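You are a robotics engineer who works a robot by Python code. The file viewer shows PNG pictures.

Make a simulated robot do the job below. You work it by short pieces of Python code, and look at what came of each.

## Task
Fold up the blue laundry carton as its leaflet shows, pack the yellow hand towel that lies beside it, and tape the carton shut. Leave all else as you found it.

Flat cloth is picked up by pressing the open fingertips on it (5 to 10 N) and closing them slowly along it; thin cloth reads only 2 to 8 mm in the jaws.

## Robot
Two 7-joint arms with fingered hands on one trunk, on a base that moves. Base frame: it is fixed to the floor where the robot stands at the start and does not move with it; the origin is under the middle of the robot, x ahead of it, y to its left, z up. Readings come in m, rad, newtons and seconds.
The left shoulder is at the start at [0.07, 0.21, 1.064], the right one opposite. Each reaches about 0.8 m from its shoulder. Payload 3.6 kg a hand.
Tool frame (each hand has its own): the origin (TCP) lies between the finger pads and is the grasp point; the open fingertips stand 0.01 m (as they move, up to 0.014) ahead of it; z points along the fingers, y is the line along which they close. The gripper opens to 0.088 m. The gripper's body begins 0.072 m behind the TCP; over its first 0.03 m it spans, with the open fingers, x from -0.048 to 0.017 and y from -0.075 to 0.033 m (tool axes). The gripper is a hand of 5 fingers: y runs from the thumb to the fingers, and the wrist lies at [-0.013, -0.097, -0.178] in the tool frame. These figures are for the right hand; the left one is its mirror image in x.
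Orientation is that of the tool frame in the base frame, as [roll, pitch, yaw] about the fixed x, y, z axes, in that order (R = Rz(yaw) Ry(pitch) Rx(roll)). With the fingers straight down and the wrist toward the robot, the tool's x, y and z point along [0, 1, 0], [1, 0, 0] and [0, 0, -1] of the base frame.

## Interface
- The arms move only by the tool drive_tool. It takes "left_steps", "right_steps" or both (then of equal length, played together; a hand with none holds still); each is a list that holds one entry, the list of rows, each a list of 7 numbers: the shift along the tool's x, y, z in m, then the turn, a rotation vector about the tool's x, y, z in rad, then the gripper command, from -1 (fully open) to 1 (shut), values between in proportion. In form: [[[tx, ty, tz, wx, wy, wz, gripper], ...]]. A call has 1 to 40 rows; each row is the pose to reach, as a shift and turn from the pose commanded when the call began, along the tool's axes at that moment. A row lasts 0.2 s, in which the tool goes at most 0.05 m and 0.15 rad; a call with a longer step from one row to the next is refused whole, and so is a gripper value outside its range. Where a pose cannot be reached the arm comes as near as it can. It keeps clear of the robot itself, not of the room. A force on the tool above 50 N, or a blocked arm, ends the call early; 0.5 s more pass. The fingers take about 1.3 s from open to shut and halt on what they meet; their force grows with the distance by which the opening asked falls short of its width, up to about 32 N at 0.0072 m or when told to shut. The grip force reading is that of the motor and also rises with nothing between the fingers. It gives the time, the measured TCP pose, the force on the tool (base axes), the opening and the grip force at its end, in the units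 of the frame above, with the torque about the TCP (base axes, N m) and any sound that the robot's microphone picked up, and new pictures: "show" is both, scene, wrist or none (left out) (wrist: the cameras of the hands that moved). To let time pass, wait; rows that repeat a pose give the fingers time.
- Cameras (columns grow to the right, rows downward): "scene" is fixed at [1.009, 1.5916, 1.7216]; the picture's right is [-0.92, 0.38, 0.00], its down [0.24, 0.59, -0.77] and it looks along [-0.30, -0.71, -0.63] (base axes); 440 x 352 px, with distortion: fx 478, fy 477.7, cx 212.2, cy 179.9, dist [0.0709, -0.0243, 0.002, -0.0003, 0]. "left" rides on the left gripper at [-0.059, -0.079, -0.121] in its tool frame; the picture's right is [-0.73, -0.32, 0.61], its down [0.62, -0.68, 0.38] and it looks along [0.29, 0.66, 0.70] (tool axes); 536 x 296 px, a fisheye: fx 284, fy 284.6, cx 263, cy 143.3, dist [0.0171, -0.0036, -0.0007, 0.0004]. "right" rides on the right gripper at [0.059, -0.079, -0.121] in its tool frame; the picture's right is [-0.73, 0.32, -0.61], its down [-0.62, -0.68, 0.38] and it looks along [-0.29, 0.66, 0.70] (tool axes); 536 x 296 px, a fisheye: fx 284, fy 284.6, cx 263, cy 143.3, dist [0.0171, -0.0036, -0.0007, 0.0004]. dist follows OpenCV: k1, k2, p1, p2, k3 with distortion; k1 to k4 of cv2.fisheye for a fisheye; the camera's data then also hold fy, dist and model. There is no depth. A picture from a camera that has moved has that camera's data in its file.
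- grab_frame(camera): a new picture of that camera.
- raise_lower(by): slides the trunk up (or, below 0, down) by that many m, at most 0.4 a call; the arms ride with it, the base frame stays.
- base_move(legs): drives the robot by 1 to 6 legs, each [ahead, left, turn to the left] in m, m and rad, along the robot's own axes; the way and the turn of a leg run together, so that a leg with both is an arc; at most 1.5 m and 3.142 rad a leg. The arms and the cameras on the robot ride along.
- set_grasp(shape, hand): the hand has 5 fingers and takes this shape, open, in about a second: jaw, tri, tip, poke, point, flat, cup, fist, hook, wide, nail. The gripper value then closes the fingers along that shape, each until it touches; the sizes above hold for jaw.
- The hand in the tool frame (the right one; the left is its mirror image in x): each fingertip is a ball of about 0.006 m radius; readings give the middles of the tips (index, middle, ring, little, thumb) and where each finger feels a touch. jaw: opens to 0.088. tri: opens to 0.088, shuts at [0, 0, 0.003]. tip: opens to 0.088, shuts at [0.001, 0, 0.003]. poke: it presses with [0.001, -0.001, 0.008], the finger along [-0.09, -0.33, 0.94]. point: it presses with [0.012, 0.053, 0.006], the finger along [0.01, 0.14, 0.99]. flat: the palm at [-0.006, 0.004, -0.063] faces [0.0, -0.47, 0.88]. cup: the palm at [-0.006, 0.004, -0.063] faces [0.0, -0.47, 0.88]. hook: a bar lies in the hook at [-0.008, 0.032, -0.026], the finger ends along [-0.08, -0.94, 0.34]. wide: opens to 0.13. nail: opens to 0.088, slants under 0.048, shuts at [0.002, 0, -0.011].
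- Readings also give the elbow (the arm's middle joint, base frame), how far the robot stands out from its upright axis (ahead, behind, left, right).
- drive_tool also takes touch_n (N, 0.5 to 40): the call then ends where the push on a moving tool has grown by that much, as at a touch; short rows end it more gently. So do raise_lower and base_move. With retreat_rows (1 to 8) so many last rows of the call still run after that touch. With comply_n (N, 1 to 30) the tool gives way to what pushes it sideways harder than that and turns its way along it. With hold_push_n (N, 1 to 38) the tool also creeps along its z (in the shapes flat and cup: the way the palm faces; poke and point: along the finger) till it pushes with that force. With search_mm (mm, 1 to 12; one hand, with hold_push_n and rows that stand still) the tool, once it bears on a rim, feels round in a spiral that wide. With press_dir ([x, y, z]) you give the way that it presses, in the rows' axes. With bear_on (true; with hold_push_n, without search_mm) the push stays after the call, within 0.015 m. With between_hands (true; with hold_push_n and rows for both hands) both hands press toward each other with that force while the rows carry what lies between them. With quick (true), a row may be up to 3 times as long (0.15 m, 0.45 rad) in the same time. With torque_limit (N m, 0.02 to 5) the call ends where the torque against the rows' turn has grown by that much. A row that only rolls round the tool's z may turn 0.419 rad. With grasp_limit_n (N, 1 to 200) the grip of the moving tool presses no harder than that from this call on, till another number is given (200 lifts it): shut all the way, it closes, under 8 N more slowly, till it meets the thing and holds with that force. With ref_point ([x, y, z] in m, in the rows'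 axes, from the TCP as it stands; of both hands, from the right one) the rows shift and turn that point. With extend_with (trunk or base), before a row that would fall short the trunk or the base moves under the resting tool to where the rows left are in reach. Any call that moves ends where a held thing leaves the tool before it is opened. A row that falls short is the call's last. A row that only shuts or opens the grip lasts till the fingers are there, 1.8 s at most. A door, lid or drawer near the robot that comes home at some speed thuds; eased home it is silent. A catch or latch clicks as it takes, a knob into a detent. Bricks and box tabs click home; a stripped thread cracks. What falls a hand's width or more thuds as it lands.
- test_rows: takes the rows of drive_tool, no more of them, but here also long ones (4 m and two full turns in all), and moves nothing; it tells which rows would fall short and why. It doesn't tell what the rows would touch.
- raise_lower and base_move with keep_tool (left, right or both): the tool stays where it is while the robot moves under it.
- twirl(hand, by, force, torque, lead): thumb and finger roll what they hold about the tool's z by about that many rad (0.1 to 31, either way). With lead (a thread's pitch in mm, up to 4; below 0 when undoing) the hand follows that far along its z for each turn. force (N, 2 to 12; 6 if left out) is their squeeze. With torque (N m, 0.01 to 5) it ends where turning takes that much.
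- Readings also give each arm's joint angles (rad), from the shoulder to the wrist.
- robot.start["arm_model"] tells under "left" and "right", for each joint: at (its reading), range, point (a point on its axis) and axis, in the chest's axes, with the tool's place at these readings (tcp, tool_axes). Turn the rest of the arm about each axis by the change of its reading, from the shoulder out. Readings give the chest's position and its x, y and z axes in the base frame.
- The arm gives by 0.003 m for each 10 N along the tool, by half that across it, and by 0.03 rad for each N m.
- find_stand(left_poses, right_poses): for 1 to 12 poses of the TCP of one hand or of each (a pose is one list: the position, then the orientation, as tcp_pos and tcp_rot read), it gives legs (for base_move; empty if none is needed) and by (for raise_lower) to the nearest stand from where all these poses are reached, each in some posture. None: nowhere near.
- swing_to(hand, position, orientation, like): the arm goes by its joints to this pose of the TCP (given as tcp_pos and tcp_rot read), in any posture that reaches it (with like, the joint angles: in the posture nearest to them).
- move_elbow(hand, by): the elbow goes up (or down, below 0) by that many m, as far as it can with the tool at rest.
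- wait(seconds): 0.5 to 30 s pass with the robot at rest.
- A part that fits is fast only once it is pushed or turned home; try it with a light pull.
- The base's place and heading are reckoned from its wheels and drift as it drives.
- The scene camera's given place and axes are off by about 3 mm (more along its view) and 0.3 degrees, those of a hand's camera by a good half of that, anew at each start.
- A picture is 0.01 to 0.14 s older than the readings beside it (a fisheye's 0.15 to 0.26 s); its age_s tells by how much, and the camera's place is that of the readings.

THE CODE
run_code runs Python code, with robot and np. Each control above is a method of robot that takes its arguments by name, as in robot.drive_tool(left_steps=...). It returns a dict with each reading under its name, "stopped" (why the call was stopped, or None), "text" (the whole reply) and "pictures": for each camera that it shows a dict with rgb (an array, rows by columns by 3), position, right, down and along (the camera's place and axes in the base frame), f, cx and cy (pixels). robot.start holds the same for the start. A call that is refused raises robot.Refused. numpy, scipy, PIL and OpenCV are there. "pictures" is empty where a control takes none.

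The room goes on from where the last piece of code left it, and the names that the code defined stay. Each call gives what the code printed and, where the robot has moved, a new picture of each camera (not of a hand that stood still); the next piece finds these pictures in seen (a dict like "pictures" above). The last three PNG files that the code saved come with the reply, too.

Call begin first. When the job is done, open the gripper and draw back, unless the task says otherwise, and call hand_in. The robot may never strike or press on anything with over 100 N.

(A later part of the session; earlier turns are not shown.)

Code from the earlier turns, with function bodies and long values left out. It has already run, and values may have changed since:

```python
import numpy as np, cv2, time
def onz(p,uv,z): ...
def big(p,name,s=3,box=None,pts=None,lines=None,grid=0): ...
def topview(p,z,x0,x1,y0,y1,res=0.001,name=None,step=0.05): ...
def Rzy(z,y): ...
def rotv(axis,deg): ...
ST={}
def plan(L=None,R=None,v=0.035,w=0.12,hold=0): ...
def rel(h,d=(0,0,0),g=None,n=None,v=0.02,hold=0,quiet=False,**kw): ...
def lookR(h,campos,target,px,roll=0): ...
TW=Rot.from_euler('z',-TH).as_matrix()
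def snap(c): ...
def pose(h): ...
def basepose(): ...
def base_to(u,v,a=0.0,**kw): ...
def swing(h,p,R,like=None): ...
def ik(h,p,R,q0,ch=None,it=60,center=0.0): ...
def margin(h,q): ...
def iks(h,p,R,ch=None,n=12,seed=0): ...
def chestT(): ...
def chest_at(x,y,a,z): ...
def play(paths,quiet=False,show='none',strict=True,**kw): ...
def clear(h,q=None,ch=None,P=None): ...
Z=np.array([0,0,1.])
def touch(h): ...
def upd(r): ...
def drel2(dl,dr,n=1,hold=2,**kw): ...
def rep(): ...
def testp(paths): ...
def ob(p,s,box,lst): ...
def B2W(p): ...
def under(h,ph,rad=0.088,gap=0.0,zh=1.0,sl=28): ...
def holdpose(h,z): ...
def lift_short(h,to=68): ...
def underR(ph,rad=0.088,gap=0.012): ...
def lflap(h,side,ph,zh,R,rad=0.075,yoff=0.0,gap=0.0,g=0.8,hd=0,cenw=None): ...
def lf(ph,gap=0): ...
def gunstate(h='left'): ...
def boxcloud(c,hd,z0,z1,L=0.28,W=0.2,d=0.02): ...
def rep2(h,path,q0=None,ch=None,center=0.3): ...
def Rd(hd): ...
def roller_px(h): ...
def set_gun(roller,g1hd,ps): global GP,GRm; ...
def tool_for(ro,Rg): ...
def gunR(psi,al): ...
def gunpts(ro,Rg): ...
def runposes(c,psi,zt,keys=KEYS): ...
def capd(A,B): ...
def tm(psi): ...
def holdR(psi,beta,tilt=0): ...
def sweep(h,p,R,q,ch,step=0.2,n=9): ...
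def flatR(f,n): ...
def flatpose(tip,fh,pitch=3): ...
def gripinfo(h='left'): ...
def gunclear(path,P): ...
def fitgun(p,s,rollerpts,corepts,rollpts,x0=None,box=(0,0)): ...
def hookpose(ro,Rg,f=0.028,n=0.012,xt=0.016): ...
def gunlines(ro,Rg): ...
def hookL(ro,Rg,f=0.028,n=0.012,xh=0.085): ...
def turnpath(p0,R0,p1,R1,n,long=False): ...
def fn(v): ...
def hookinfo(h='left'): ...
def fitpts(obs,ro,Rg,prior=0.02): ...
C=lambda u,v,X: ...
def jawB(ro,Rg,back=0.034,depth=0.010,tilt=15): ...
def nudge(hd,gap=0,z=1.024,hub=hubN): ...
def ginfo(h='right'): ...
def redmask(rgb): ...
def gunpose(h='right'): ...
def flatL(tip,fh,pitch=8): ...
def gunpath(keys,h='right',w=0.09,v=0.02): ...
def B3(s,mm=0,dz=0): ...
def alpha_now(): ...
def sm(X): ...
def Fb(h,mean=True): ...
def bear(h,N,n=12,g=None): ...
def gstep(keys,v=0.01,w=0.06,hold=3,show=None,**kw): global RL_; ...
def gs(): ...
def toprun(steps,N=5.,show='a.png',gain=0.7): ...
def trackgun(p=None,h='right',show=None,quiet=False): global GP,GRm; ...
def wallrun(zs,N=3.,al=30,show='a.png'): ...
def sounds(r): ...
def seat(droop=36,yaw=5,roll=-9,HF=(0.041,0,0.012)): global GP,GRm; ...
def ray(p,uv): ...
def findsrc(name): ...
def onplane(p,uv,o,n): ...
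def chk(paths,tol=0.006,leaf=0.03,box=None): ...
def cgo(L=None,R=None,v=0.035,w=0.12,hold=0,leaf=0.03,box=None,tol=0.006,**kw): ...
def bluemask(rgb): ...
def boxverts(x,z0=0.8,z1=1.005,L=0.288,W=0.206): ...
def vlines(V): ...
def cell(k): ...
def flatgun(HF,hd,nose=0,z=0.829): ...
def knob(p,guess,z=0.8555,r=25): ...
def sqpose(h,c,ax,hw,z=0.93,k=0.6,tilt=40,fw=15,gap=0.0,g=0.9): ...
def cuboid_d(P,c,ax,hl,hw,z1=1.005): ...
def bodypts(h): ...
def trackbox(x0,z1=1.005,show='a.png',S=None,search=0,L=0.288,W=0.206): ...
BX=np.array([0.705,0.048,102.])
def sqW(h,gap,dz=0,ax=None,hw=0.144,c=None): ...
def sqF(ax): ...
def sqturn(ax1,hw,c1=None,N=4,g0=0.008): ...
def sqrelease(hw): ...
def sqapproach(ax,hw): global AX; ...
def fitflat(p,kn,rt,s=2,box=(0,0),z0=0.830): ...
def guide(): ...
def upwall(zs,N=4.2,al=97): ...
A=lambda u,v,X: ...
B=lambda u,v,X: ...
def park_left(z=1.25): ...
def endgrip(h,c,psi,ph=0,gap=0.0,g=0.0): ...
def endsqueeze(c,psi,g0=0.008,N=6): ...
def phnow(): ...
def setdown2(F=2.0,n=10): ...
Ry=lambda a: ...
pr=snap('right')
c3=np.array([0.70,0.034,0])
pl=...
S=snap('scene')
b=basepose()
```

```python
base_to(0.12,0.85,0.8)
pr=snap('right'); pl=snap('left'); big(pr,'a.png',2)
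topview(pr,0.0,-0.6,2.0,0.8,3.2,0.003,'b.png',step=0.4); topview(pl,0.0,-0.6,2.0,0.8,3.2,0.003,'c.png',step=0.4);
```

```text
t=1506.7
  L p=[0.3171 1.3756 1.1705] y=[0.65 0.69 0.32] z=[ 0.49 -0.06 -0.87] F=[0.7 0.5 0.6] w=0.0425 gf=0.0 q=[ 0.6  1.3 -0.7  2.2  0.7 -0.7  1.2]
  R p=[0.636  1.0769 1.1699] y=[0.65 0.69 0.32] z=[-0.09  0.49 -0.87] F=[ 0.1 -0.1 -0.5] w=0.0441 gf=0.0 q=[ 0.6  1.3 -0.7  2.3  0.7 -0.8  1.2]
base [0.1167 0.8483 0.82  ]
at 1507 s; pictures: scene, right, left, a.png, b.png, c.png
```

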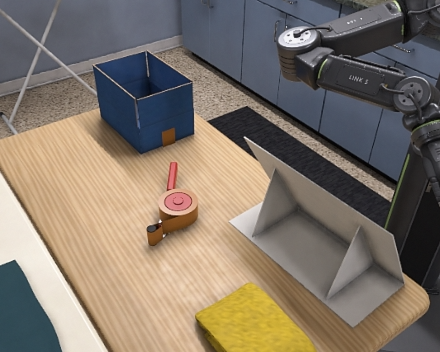

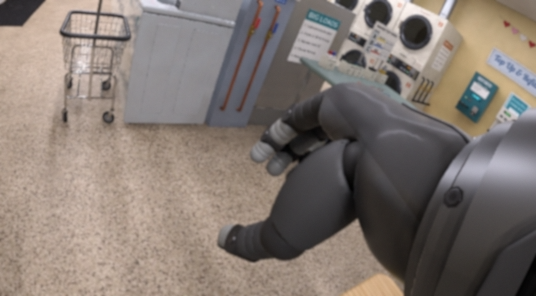

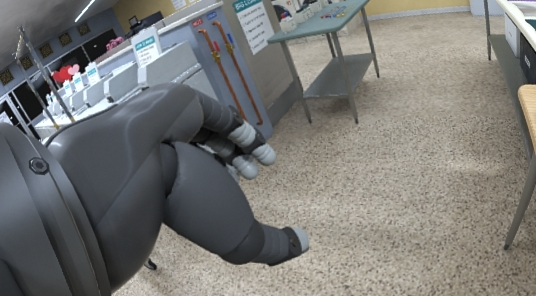

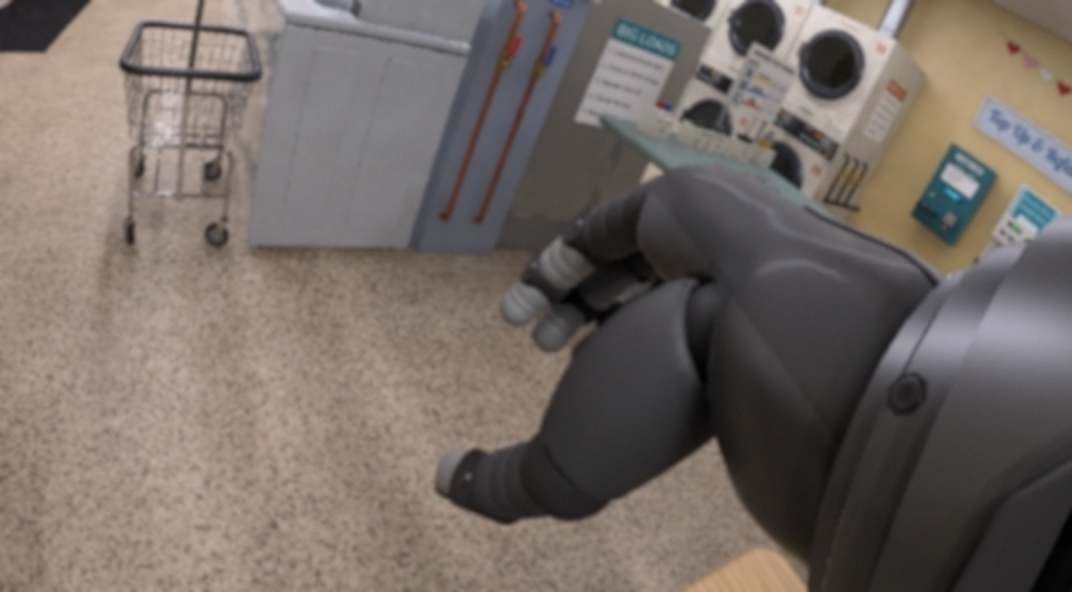

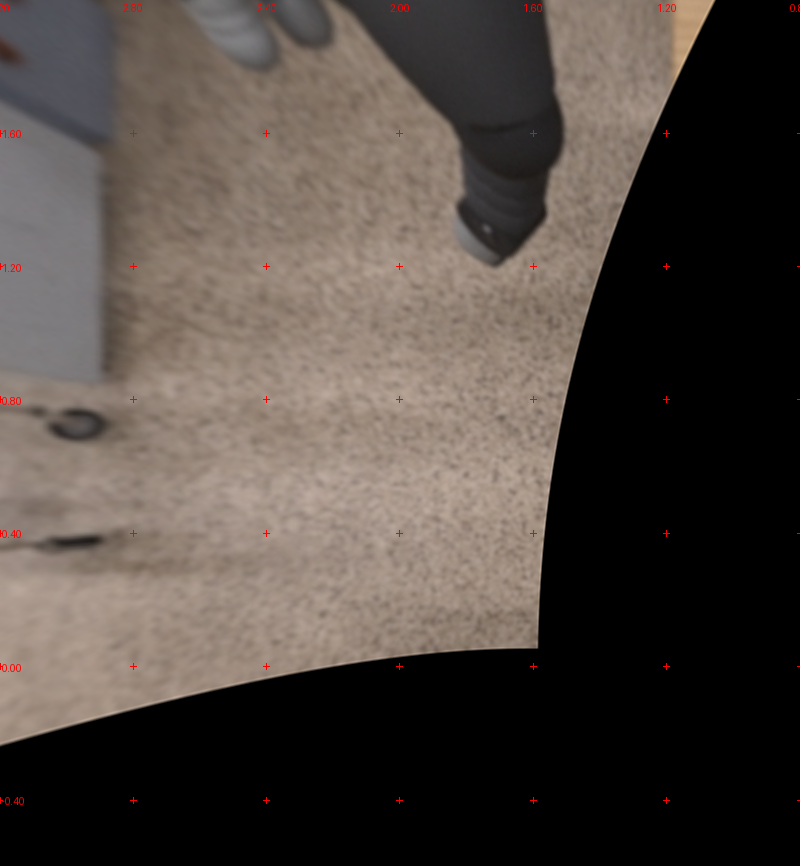

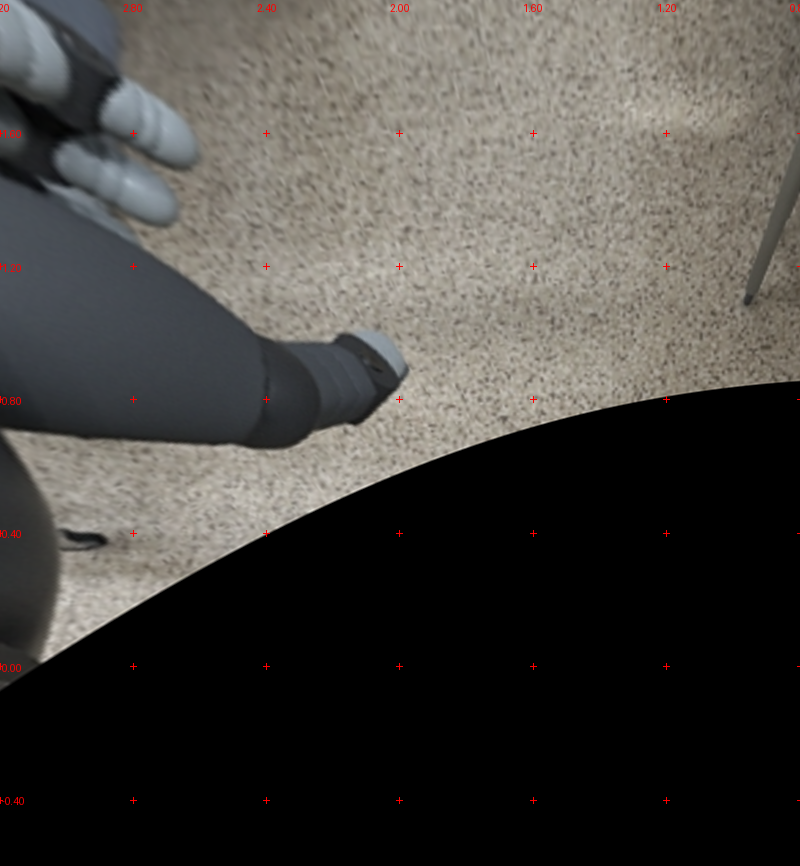

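```python
base_to(0.16,1.52,-np.pi/2)
base_to(0.72,1.50,-np.pi/2)
pr=snap('right'); pl=snap('left'); big(pl,'a.png',2,grid=20); big(pr,'b.png',2,grid=20)
```

```text
t=1516.0
  L p=[0.3605 1.0074 1.1693] y=[-0.03 -0.95  0.32] z=[-0.41 -0.28 -0.87] F=[-0.4  0.2  1. ] w=0.0425 gf=0.1 q=[ 0.7  1.3 -0.8  2.2  0.7 -0.8  1.2]
  R p=[-0.077   1.0201  1.1681] y=[-0.03 -0.95  0.32] z=[ 0.39 -0.31 -0.87] F=[ 0.1  0.1 -0.4] w=0.0441 gf=0.0 q=[ 0.6  1.3 -0.7  2.2  0.8 -0.7  1.1]
base [ 0.1588  1.534  -1.604 ]
t=1519.8
  L p=[0.9348 0.982  1.1694] y=[ 0.01 -0.95  0.32] z=[-0.4  -0.3  -0.87] F=[-0.1 -1.2  0.4] w=0.0425 gf=0.0 q=[ 0.7  1.3 -0.8  2.2  0.7 -0.8  1.2]
  R p=[0.4972 0.9787 1.1699] y=[ 0.   -0.95  0.32] z=[ 0.41 -0.29 -0.87] F=[-0.6  0.4 -0.1] w=0.0441 gf=0.2 q=[ 0.6  1.3 -0.7  2.2  0.8 -0.7  1.1]
base [ 0.7141  1.4964 -1.572 ]
at 1520 s; pictures: scene, right, left, a.png, b.png
```

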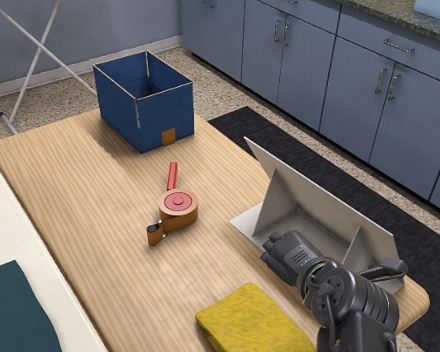

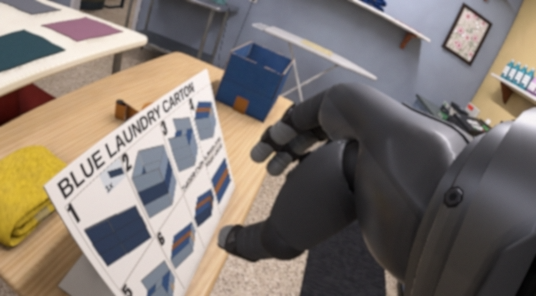

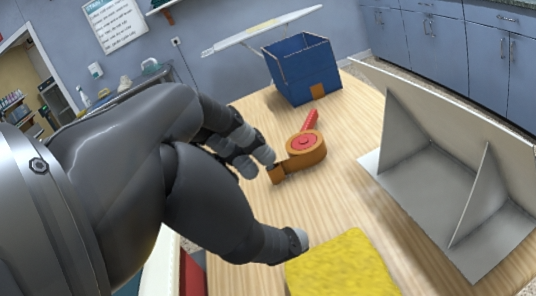

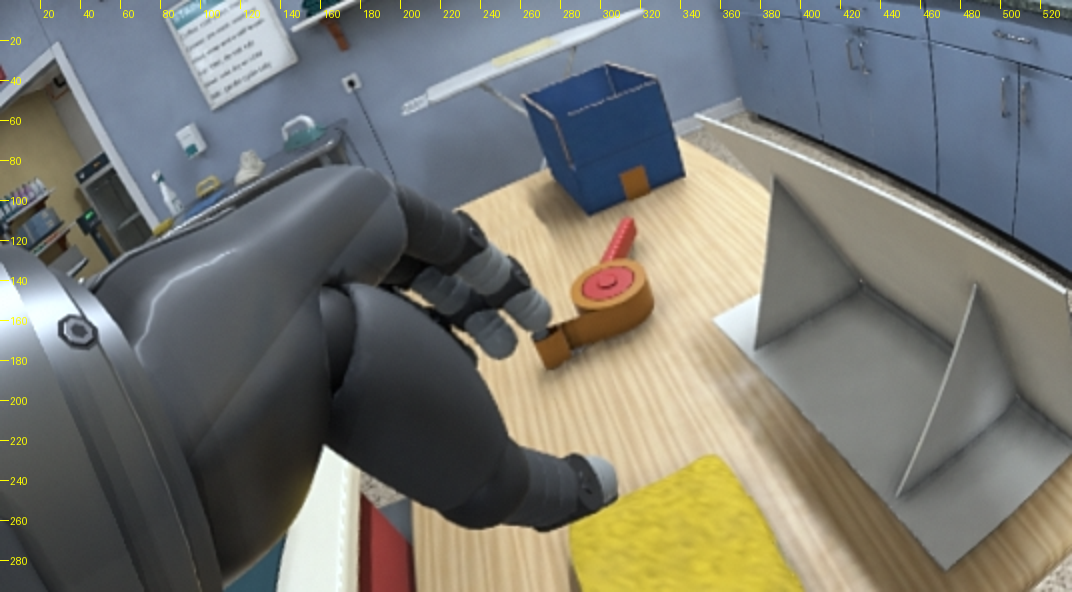

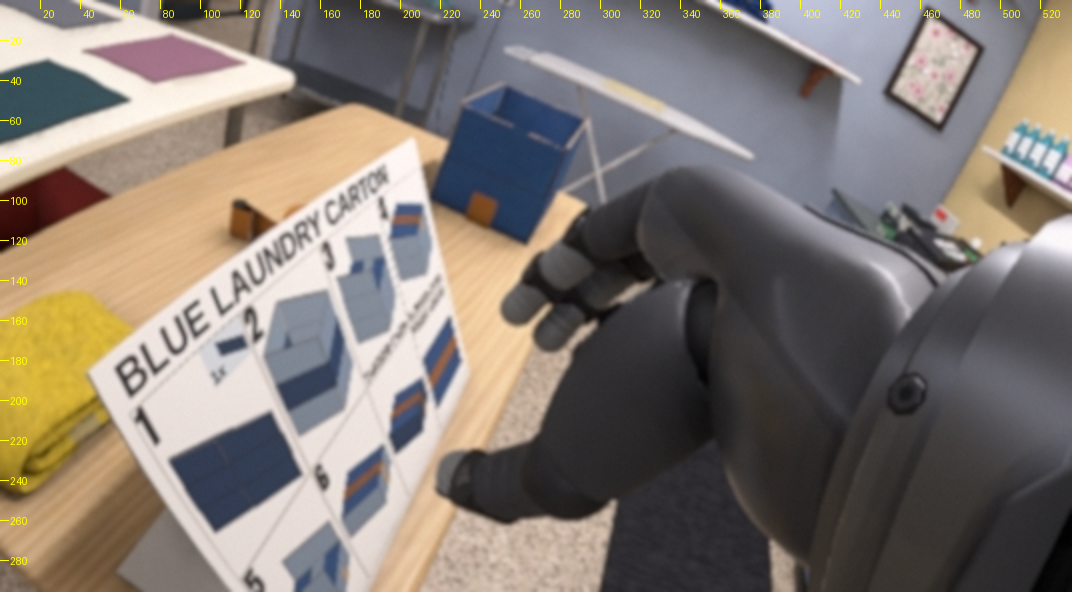

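```python
tgt=np.array([0.925,0.905,0.82])
for cam,roll in[([1.10,1.12,1.0],0),([1.10,1.12,1.0],30),([1.12,1.05,1.05],30),([1.02,1.14,1.08],30),([1.02,1.14,1.08],0),([1.15,1.0,1.0],0)]:
    p,R=lookR('left',np.array(cam),tgt,(400,140),roll); print(cam,roll,p.round(2),end=' '); rep2('left',plan(L=[(p,R,-1)])['left'])
```

```text
[1.1, 1.12, 1.0] 0 [1.09 1.   0.9 ] left err 0.000 0.000 marg 0.34 leaf 0.274 box 0.804 qend [ 0.47  1.13 -1.21  1.27  0.46  0.39  1.22]
[1.1, 1.12, 1.0] 30 [1.08 0.98 0.93] left err 0.000 0.000 marg 0.35 leaf 0.273 box 0.801 qend [ 0.51  1.15 -1.18  1.32  0.3   0.43  0.88]
[1.12, 1.05, 1.05] 30 [1.08 0.93 0.96] left err 0.000 0.000 marg 0.39 leaf 0.274 box 0.760 qend [ 0.45  0.76 -0.31  1.06  1.77 -0.98 -1.26]
[1.02, 1.14, 1.08] 30 [1.05 1.02 0.99] left err 0.000 0.000 marg 0.32 leaf 0.273 box 0.808 qend [ 0.18  1.31 -0.76  1.93  0.22 -0.35  1.09]
[1.02, 1.14, 1.08] 0 [1.05 1.05 0.96] left err 0.000 0.000 marg 0.30 leaf 0.273 box 0.811 qend [-0.14  1.24 -0.48  1.94  0.2  -0.44  1.51]
[1.15, 1.0, 1.0] 0 [1.09 0.9  0.89] left err 0.042 0.011 marg 0.03 leaf 0.272 box 0.741 qend [ 0.9   0.49 -0.24  0.06  1.7  -1.27 -1.48]
at 1520 s; pictures: none, as the robot has not moved
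```

```python
p,R=lookR('left',np.array([1.02,1.14,1.08]),tgt,(400,140),30); cgo(L=[(p,R,-1)],quiet=True); T2=snap('left')
p,R=lookR('left',np.array([1.12,1.11,0.99]),tgt,(400,140),30); cgo(L=[(p,R,-1)],quiet=True); T3=snap('left')
big(T2,'a.png',4,box=(270,20,536,280),grid=20); big(T3,'b.png',4,box=(270,20,536,280),grid=20); topview(T2,0.835,0.75,1.10,0.72,1.12,0.0005,'c.png');
```

```text
left err 0.000 0.000 marg 0.32 leaf 0.273 box 0.808 qend [ 0.18  1.31 -0.76  1.93  0.22 -0.35  1.09]
left err 0.000 0.000 marg 0.73 leaf 0.348 box 0.814 qend [ 0.49  1.06 -1.07  1.13  0.04  0.61  1.06]
at 1524 s; pictures: scene, left, a.png, b.png, c.png
```

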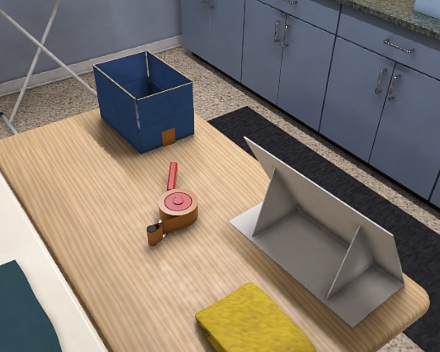

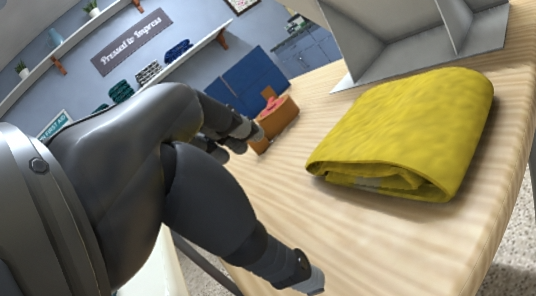

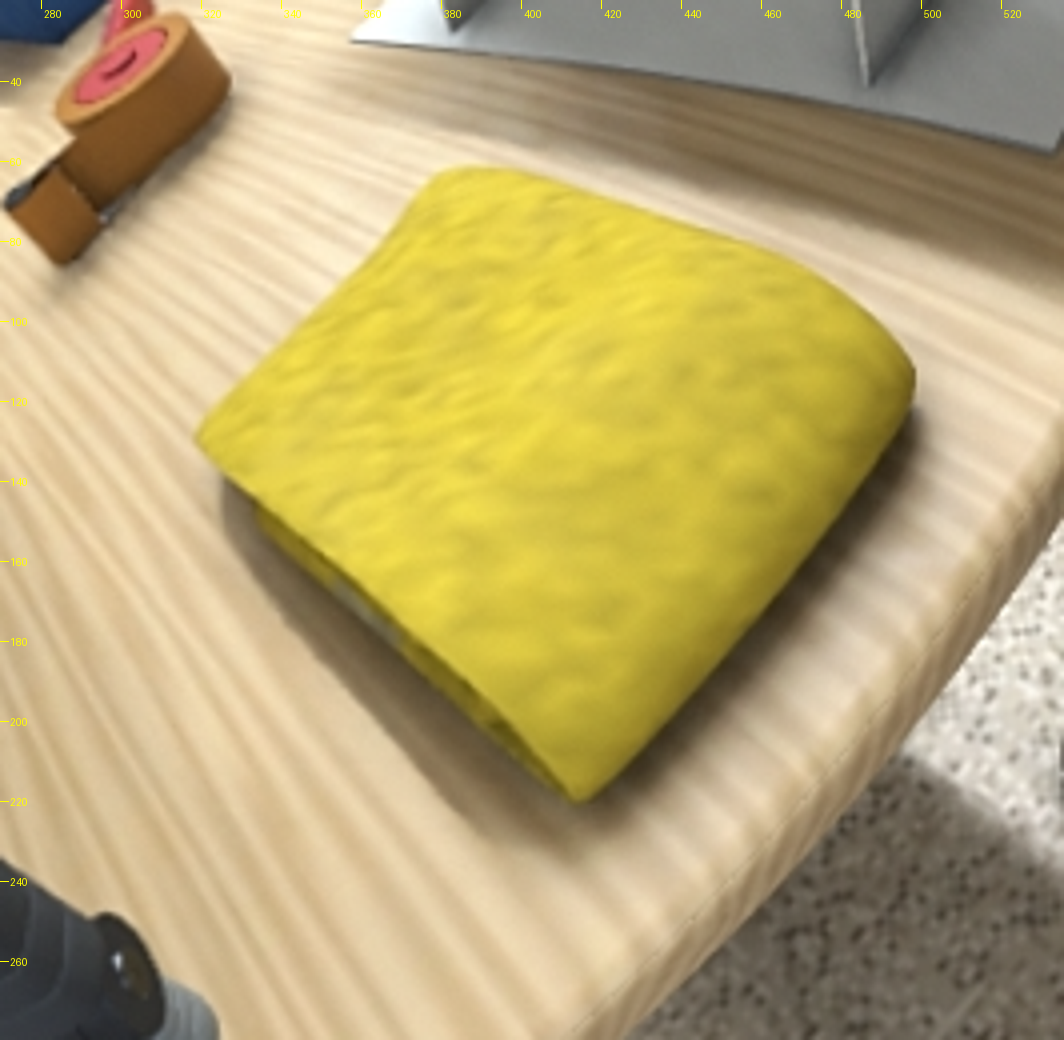

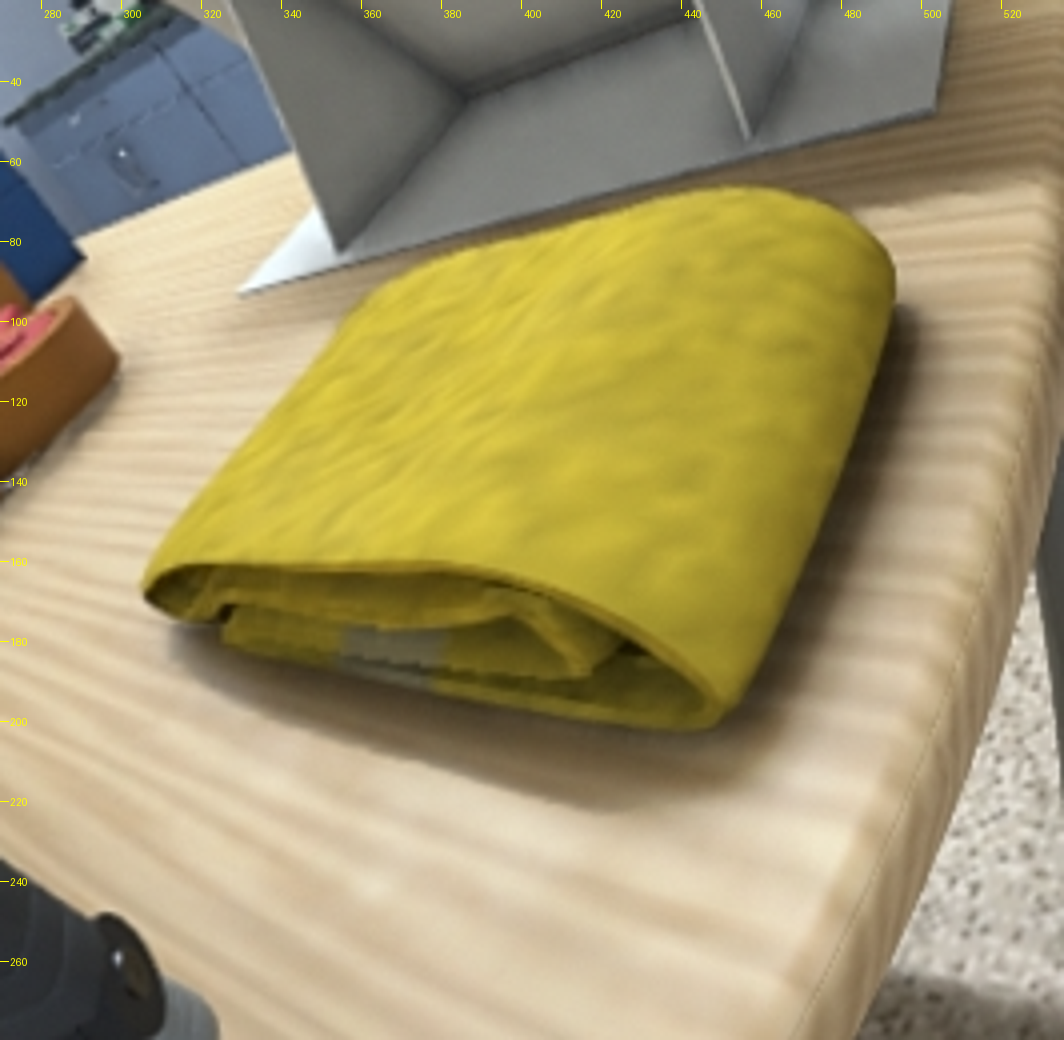

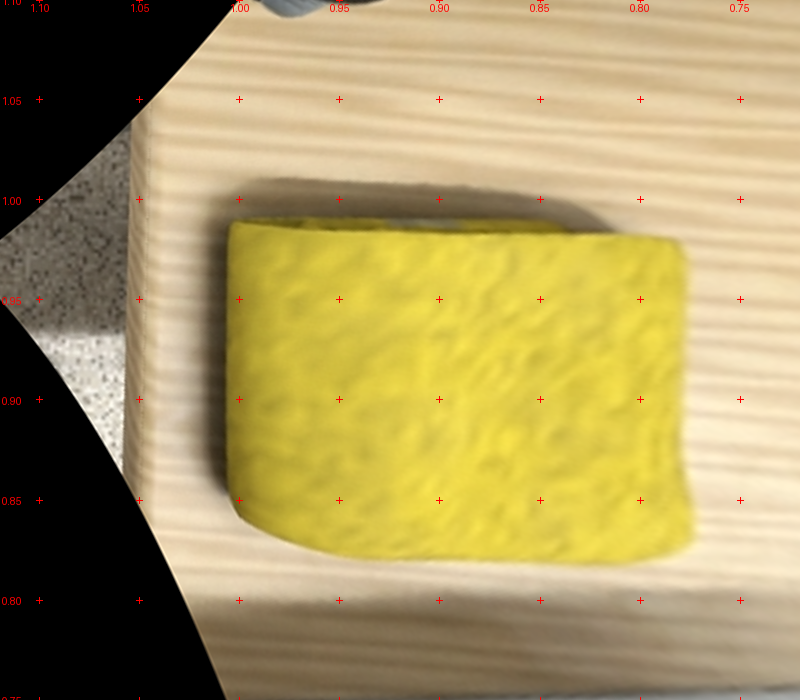

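```python
RT_=Rd(-90); cT=np.array([0.908,0.897,0])
pl=plan(L=[(np.array([1.0,0.95,0.95]),Rd(-100),-1),(cT+0.92*Z,RT_,-1),(cT+0.875*Z,RT_,-1)],v=0.025); chk(pl,leaf=0.05)
if testp(pl): play(pl)
T4=snap('left'); big(T4,'a.png',2)
r=rel('left',(0,0,-0.062),v=0.004,touch_n=4); print(touch('left'))
big(snap('left'),'b.png',2)
```

```text
left err 0.000 0.000 marg 0.51 leaf 0.137 box 0.679 qend [ 0.75  0.54 -1.17  1.22  0.43 -0.8   0.9 ]
13 rows: every row is in reach
t=1530.0
  L p=[0.9083 0.8956 0.8736] y=[-0. -1.  0.] z=[-0.01 -0.   -1.  ] F=[ 0.2 -0.   0.4] w=0.0819 gf=0.0 q=[ 1.2  0.5 -2.1  1.2  0.6 -0.6  1.5]
t=1531.5
  L p=[0.9084 0.8962 0.8639] y=[-0.   -1.    0.01] z=[-0.   -0.01 -1.  ] F=[-0.8  0.5  2.4] w=0.0819 gf=0.1 q=[ 1.2  0.5 -2.1  1.2  0.6 -0.5  1.5]
  left_touch: [-, [0.0094, 0.0519, 0.0104], -, -, -]
  stopped in row 5 (left hand): the force on the tool changed by as much as was asked; the commanded pose now lies on the row's line, as far along as the tool got
[None, [0.918, 0.844, 0.854], None, None, None]
at 1531 s; pictures: scene, left, a.png, b.png
```

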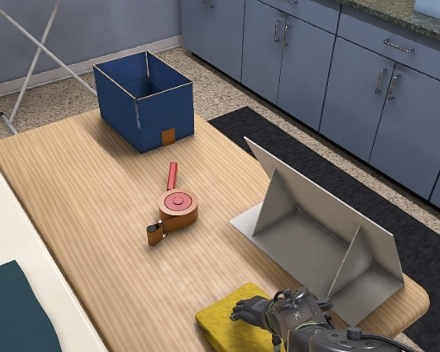

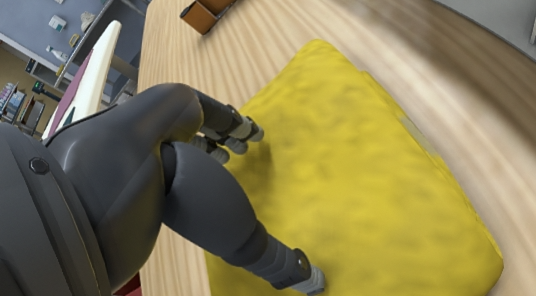

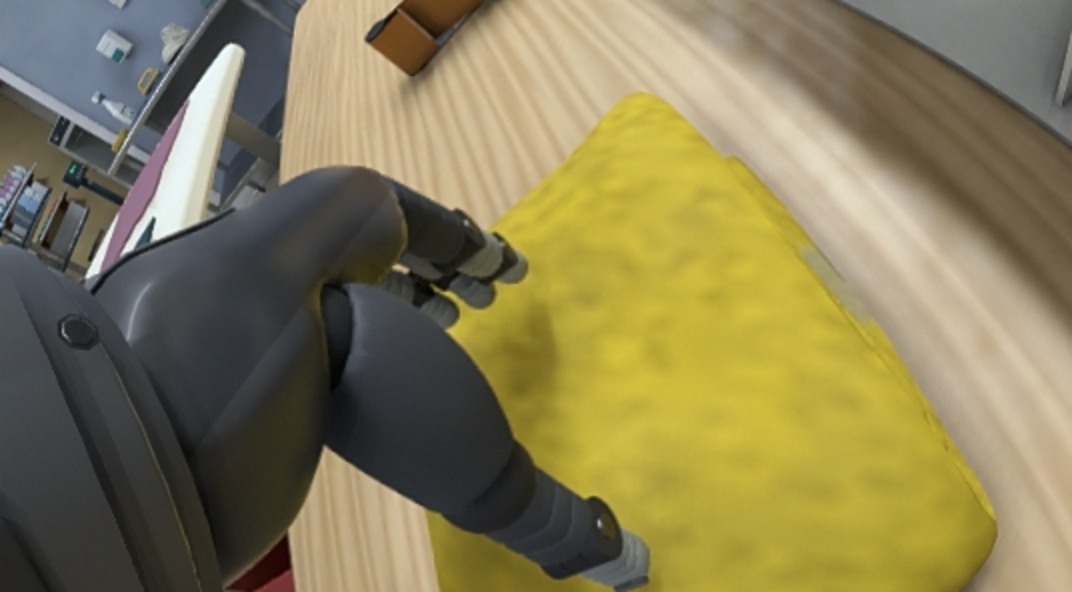

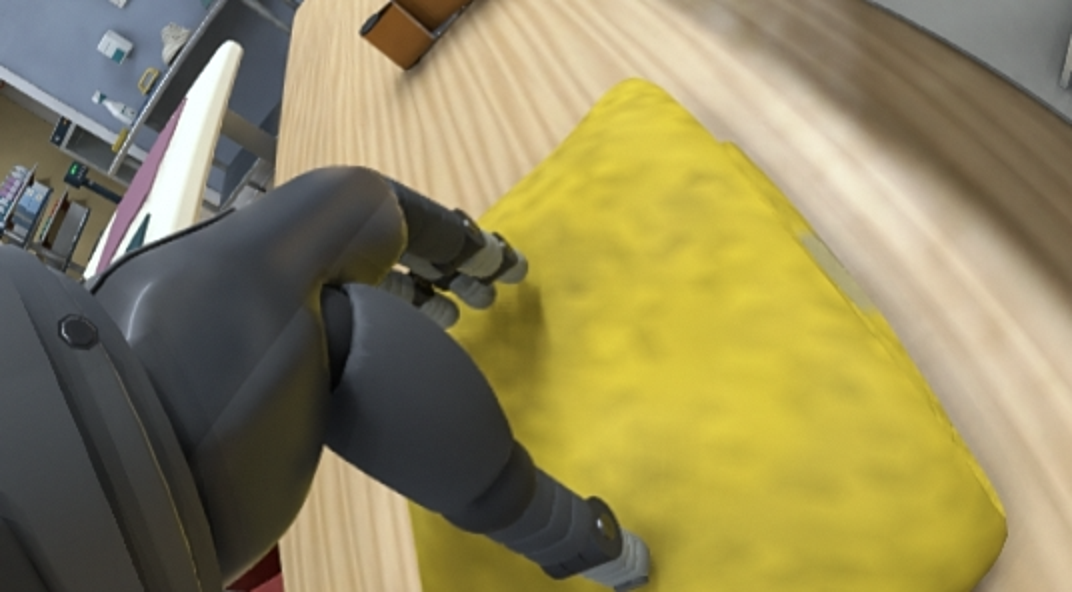

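```python
p,R=pose('left')
r=play({'left':[(p,R,-1)]*10},hold_push_n=8); print(touch('left'))
big(snap('left'),'b.png',2); big(snap('scene'),'a.png',6,box=(170,250,350,352))
```

```text
t=1533.6
  L p=[0.9075 0.8963 0.8635] y=[-0.   -1.    0.02] z=[-0.   -0.02 -1.  ] F=[-0.5  2.3  7.6] w=0.0814 gf=0.0 q=[ 1.2  0.5 -2.1  1.2  0.5 -0.5  1.5]
  left_mean force: [-0.35, 1.42, 5.82]
  left_touch: [-, [0.0085, 0.0514, 0.0093], -, -, -]
  right_mean force: [0.21, 0.02, 0.22]
[None, [0.916, 0.845, 0.855], None, None, None]
at 1534 s; pictures: scene, b.png, a.png
```

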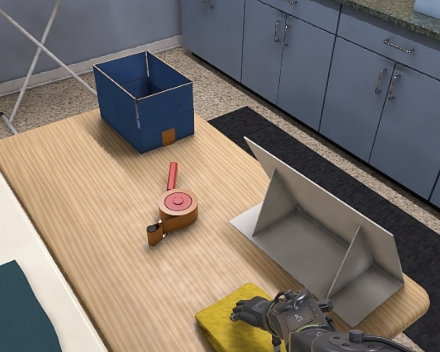

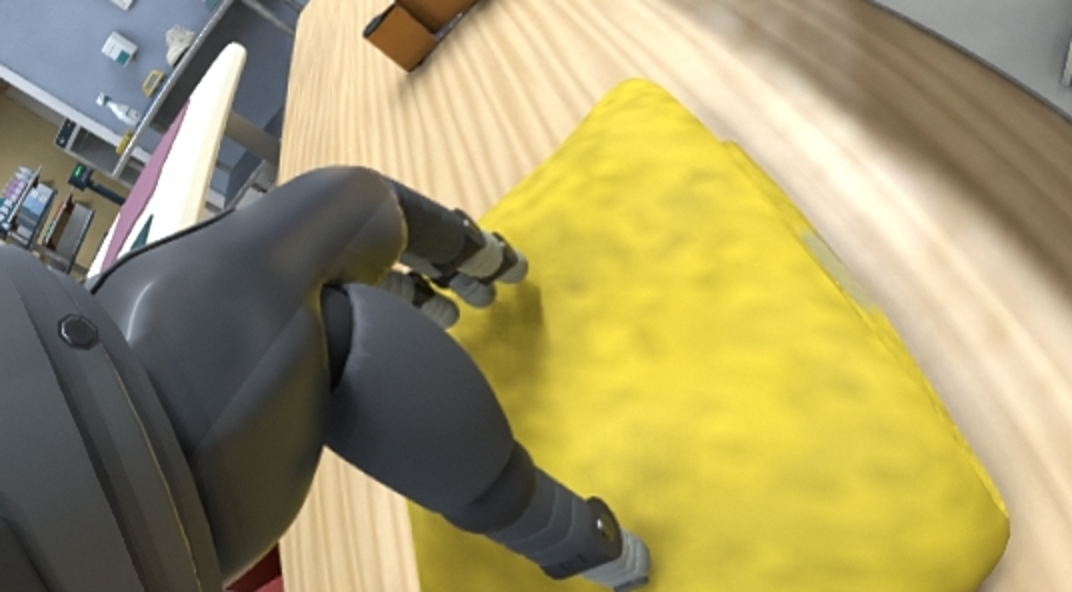

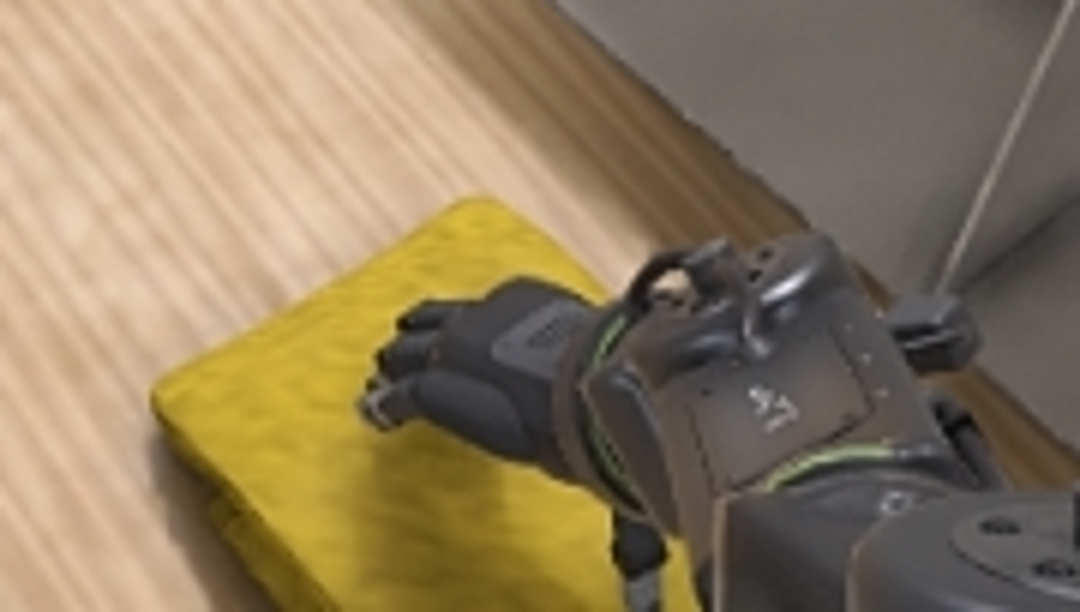

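```python
p,R=pose('left')
r=play({'left':[(p+[0,0.003*i,0],R,-1) for i in range(1,11)]},hold_push_n=6); print(touch('left'))
big(snap('left'),'b.png',2); big(snap('scene'),'a.png',6,box=(170,250,350,352))
```

```text
t=1537.1
  L p=[0.9083 0.9243 0.8636] y=[-0.   -1.    0.02] z=[-0.   -0.02 -1.  ] F=[ 0.8 -2.7  6.9] w=0.0810 gf=0.0 q=[ 1.2  0.6 -2.   1.3  0.4 -0.6  1.6]
  left_touch: [-, [0.0091, 0.0514, 0.0087], -, -, -]
[None, [0.917, 0.873, 0.856], None, None, None]
at 1537 s; pictures: scene, left, b.png, a.png
```

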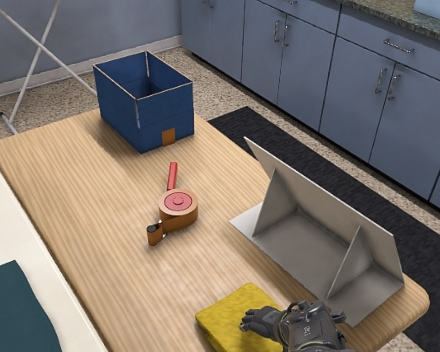

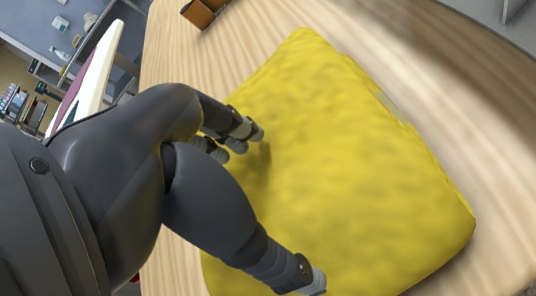

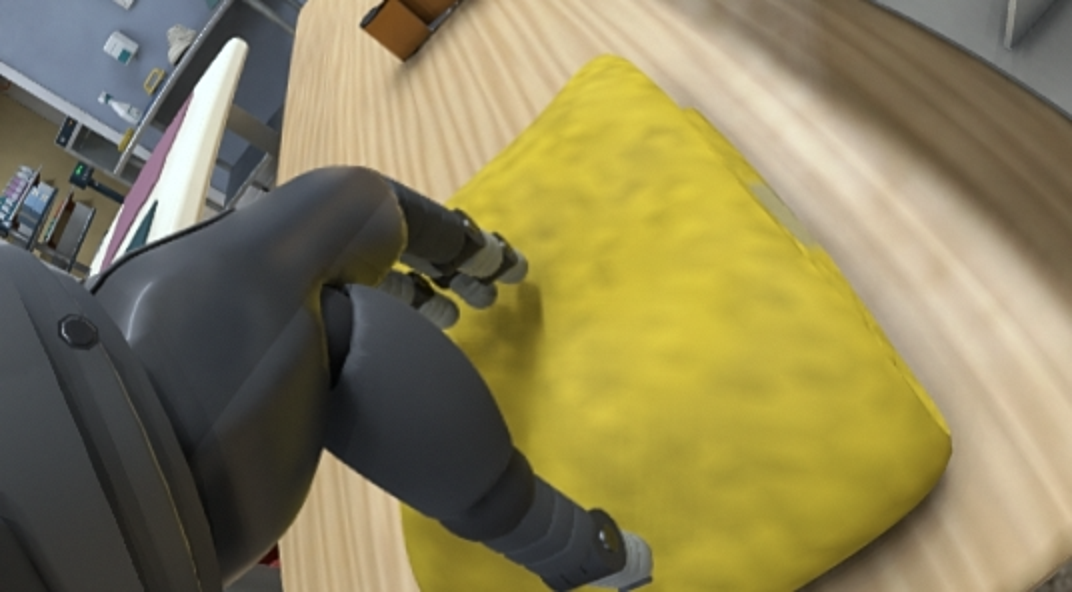

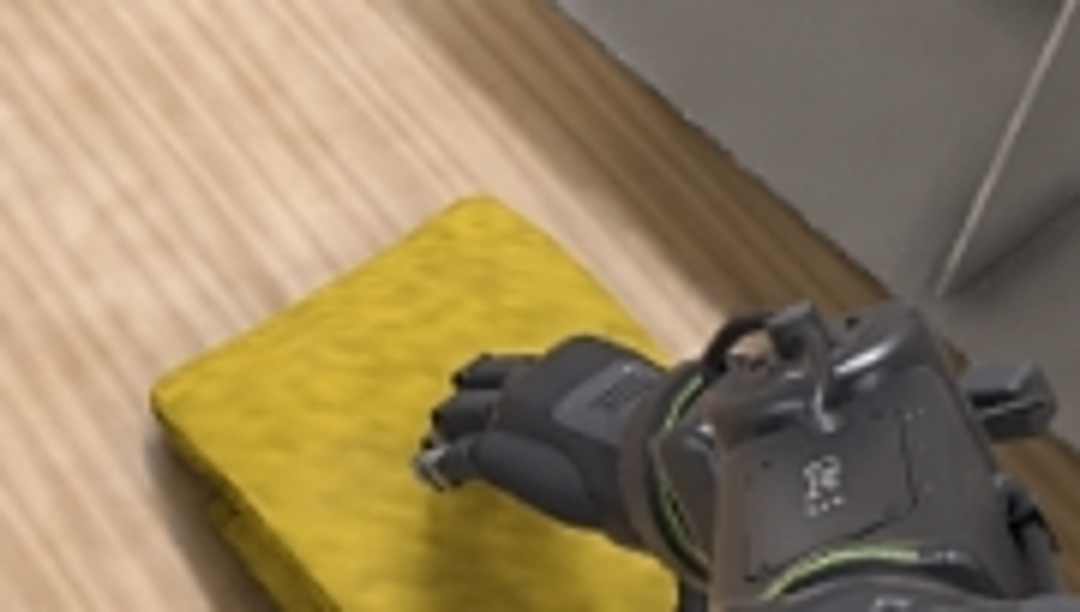

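```python
rel('left',(0,0,0.06),v=0.015,quiet=True)
def Rpu(th): # left hand, palm up, pointing to -y, th deg down
    return rotv([1,0,0],th)@Rzy([0,-1,0],[0,0,-1])
print(Rpu(45).T.round(2))
RHK=rotv([1,0,0],30)@Rd(-90); print(RHK.T.round(2))
for bx,by,ba,cz in[(0.72,1.36,-90,1.25),(0.72,1.34,-90,1.3),(0.65,1.36,-70,1.28)]:
    ch=chest_at(bx,by,np.radians(ba),cz)
    for y in(0.80,0.91): print('hook',bx,by,ba,cz,y,[(q.round(1),round(margin('left',q),2),clear('left',q,ch)) for q in iks('left',np.array([0.90,y,0.855]),RHK,ch,n=5)[:1]])
for bx,by,ba,cz in[(0.72,1.60,-90,1.25),(0.72,1.70,-90,1.25),(0.6,1.55,-70,1.25),(0.5,1.5,-50,1.25),(0.45,1.4,-30,1.25)]:
    ch=chest_at(bx,by,np.radians(ba),cz); print('pinch',bx,by,ba,cz,[(q.round(1),round(margin('left',q),2)) for q in iks('left',np.array([0.905,1.07,0.8275]),Rpu(0),ch,n=7)[:2]])
for bx,by,ba,cz in[(0.19,0.05,0,1.3),(0.19,0.15,0,1.35),(0.19,-0.05,0,1.35),(0.19,0.3,-20,1.35)]:
    ch=chest_at(bx,by,np.radians(ba),cz); print('lay',bx,by,ba,cz,[(q.round(1),round(margin('left',q),2)) for q in iks('left',np.array([0.697,0.10,0.97]),Rpu(45),ch,n=7)[:2]])
```

```text
[[-1.    0.    0.  ]
 [ 0.    0.71 -0.71]
 [ 0.   -0.71 -0.71]]
[[ 1.    0.    0.  ]
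 [ 0.   -0.87 -0.5 ]
 [ 0.    0.5  -0.87]]
hook 0.72 1.36 -90 1.25 0.8 [(array([ 1.3,  0.5, -1.7,  1.2,  1.4, -1.1,  0.7]), 0.3, np.float64(0.122))]
hook 0.72 1.36 -90 1.25 0.91 [(array([ 1.3,  0.8, -1.8,  1.8,  1.1, -1.1,  1.1]), 0.28, np.float64(0.129))]
hook 0.72 1.34 -90 1.3 0.8 [(array([ 1.1,  0.5, -1.6,  1.2,  1.2, -1.1,  0.7]), 0.35, np.float64(0.122))]
hook 0.72 1.34 -90 1.3 0.91 [(array([ 1.1,  0.8, -1.7,  1.7,  1. , -1.1,  1.1]), 0.31, np.float64(0.129))]
hook 0.65 1.36 -70 1.28 0.8 []
hook 0.65 1.36 -70 1.28 0.91 [(array([ 1.2,  0.4, -1.8,  1.3,  1.2, -1.1,  0.7]), 0.32, np.float64(0.129))]
pinch 0.72 1.6 -90 1.25 [(array([ 0.5,  0.7, -1.2,  1.7, -0.3, -0.9, -1.7]), 0.46), (array([-0.1, -0.4,  0.2,  1.7,  0. , -0.7,  2.7]), 0.03)]
pinch 0.72 1.7 -90 1.25 [(array([ 0.8,  0.6, -1.5,  1.4, -0.1, -0.8, -1.6]), 0.64), (array([ 0.2, -0.4,  0.4,  1.4, -0.1, -0.6,  2.7]), 0.03)]
pinch 0.6 1.55 -70 1.25 [(array([ 0.9,  0.7, -1.7,  1.6, -0.2, -0.7, -1.5]), 0.73), (array([-0. , -0.2,  0.1,  1.6,  0.3, -0.8,  2.5]), 0.19)]
pinch 0.5 1.5 -50 1.25 [(array([ 1. ,  0.5, -1.8,  1.4, -0. , -0.3, -1.8]), 0.81), (array([ 0.3,  0.3, -0.7,  1.4, -2.5,  0.6, -0.2]), 0.36)]
pinch 0.45 1.4 -30 1.25 [(array([ 0.7,  0.3, -1.3,  1.2, -2. ,  0.4, -0.4]), 0.74), (array([ 1.1,  0.3, -2. ,  1.2, -0.3, -0.1, -1.5]), 0.57)]
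lay 0.19 0.05 0 1.3 [(array([ 1.5,  0.5, -1.9,  1.6, -1.6,  1.1, -0.5]), 0.35), (array([ 1.4,  0.5, -1.8,  1.6,  1.5, -1.1,  2.7]), 0.28)]
lay 0.19 0.15 0 1.35 [(array([ 1.4,  0.2, -1.9,  1.3, -1.7,  1.1, -0.4]), 0.35), (array([ 1.3,  0.2, -1.7,  1.3,  1.4, -1.2,  2.7]), 0.26)]
lay 0.19 -0.05 0 1.35 [(array([ 1.4,  0.7, -1.9,  1.6, -1.7,  1. , -0.7]), 0.38), (array([ 1.2,  0.8, -1.7,  1.6,  1.4, -1.1,  2.4]), 0.29)]
lay 0.19 0.3 -20 1.35 [(array([ 1.4,  0.3, -1.9,  1.3, -1.7,  1.1, -0.1]), 0.36), (array([ 1.2,  0.3, -1.5,  1.3,  1.2, -1.2,  3. ]), 0.03)]
at 1539 s; pictures: scene, left
```

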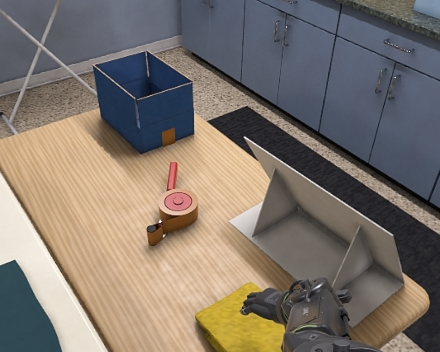

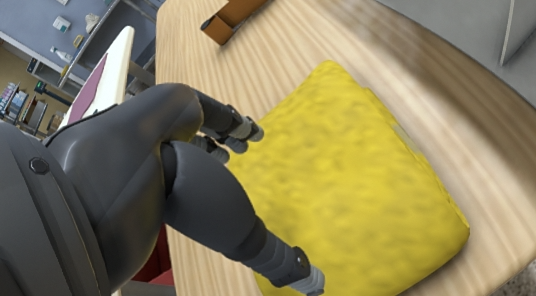

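```python
ch=chest_at(0.72,1.36,-np.pi/2,1.30); print(clear('right',None,ch),chestT()[0])
rel('left',(0,0.03,0.06),quiet=True)
base_to(0.72,1.36,-np.pi/2)
r=upd(robot.raise_lower(by=float(1.30-chestT()[0][2]))); print(clear('right'),clear('left'),pose('left')[0])
pl=plan(L=[(np.array([0.897,0.785,0.93]),RHK,-1)],v=0.025); chk(pl,leaf=0.05)
if testp(pl): play(pl)
T5=snap('left'); big(T5,'a.png',2); topview(T5,0.835,0.75,1.10,0.65,1.05,0.0005,'c.png');
```

```text
0.214 [0.7184 1.4728 1.35  ]
t=1542.7
  L p=[0.912  0.8188 0.9809] y=[-0. -1.  0.] z=[-0.01 -0.   -1.  ] F=[0.1 0.1 1. ] w=0.0853 gf=0.1 q=[ 1.5  0.8 -2.   1.8  0.6 -0.9  1.5]
  R p=[0.5019 0.8431 1.1695] y=[ 0.   -0.95  0.32] z=[ 0.4  -0.29 -0.87] F=[-0.5 -0.5 -0.6] w=0.0441 gf=0.0 q=[ 0.6  1.3 -0.7  2.2  0.8 -0.7  1.1]
base [ 0.7226  1.3612 -1.567 ]
0.209 0.138 [0.9128 0.819  0.9314]
left err 0.000 0.000 marg 0.28 leaf 0.114 box 0.550 qend [ 1.35  0.5  -1.75  1.13  1.42 -1.14  0.69]
5 rows: every row is in reach
t=1545.6
  L p=[0.8957 0.7838 0.9309] y=[-0.   -0.87 -0.5 ] z=[ 0.    0.5  -0.87] F=[ 0.   0.2 -0.6] w=0.0853 gf=0.0 q=[ 1.5  0.5 -2.   1.1  1.6 -1.   0.7]
at 1546 s; pictures: scene, right, left, a.png, c.png
```

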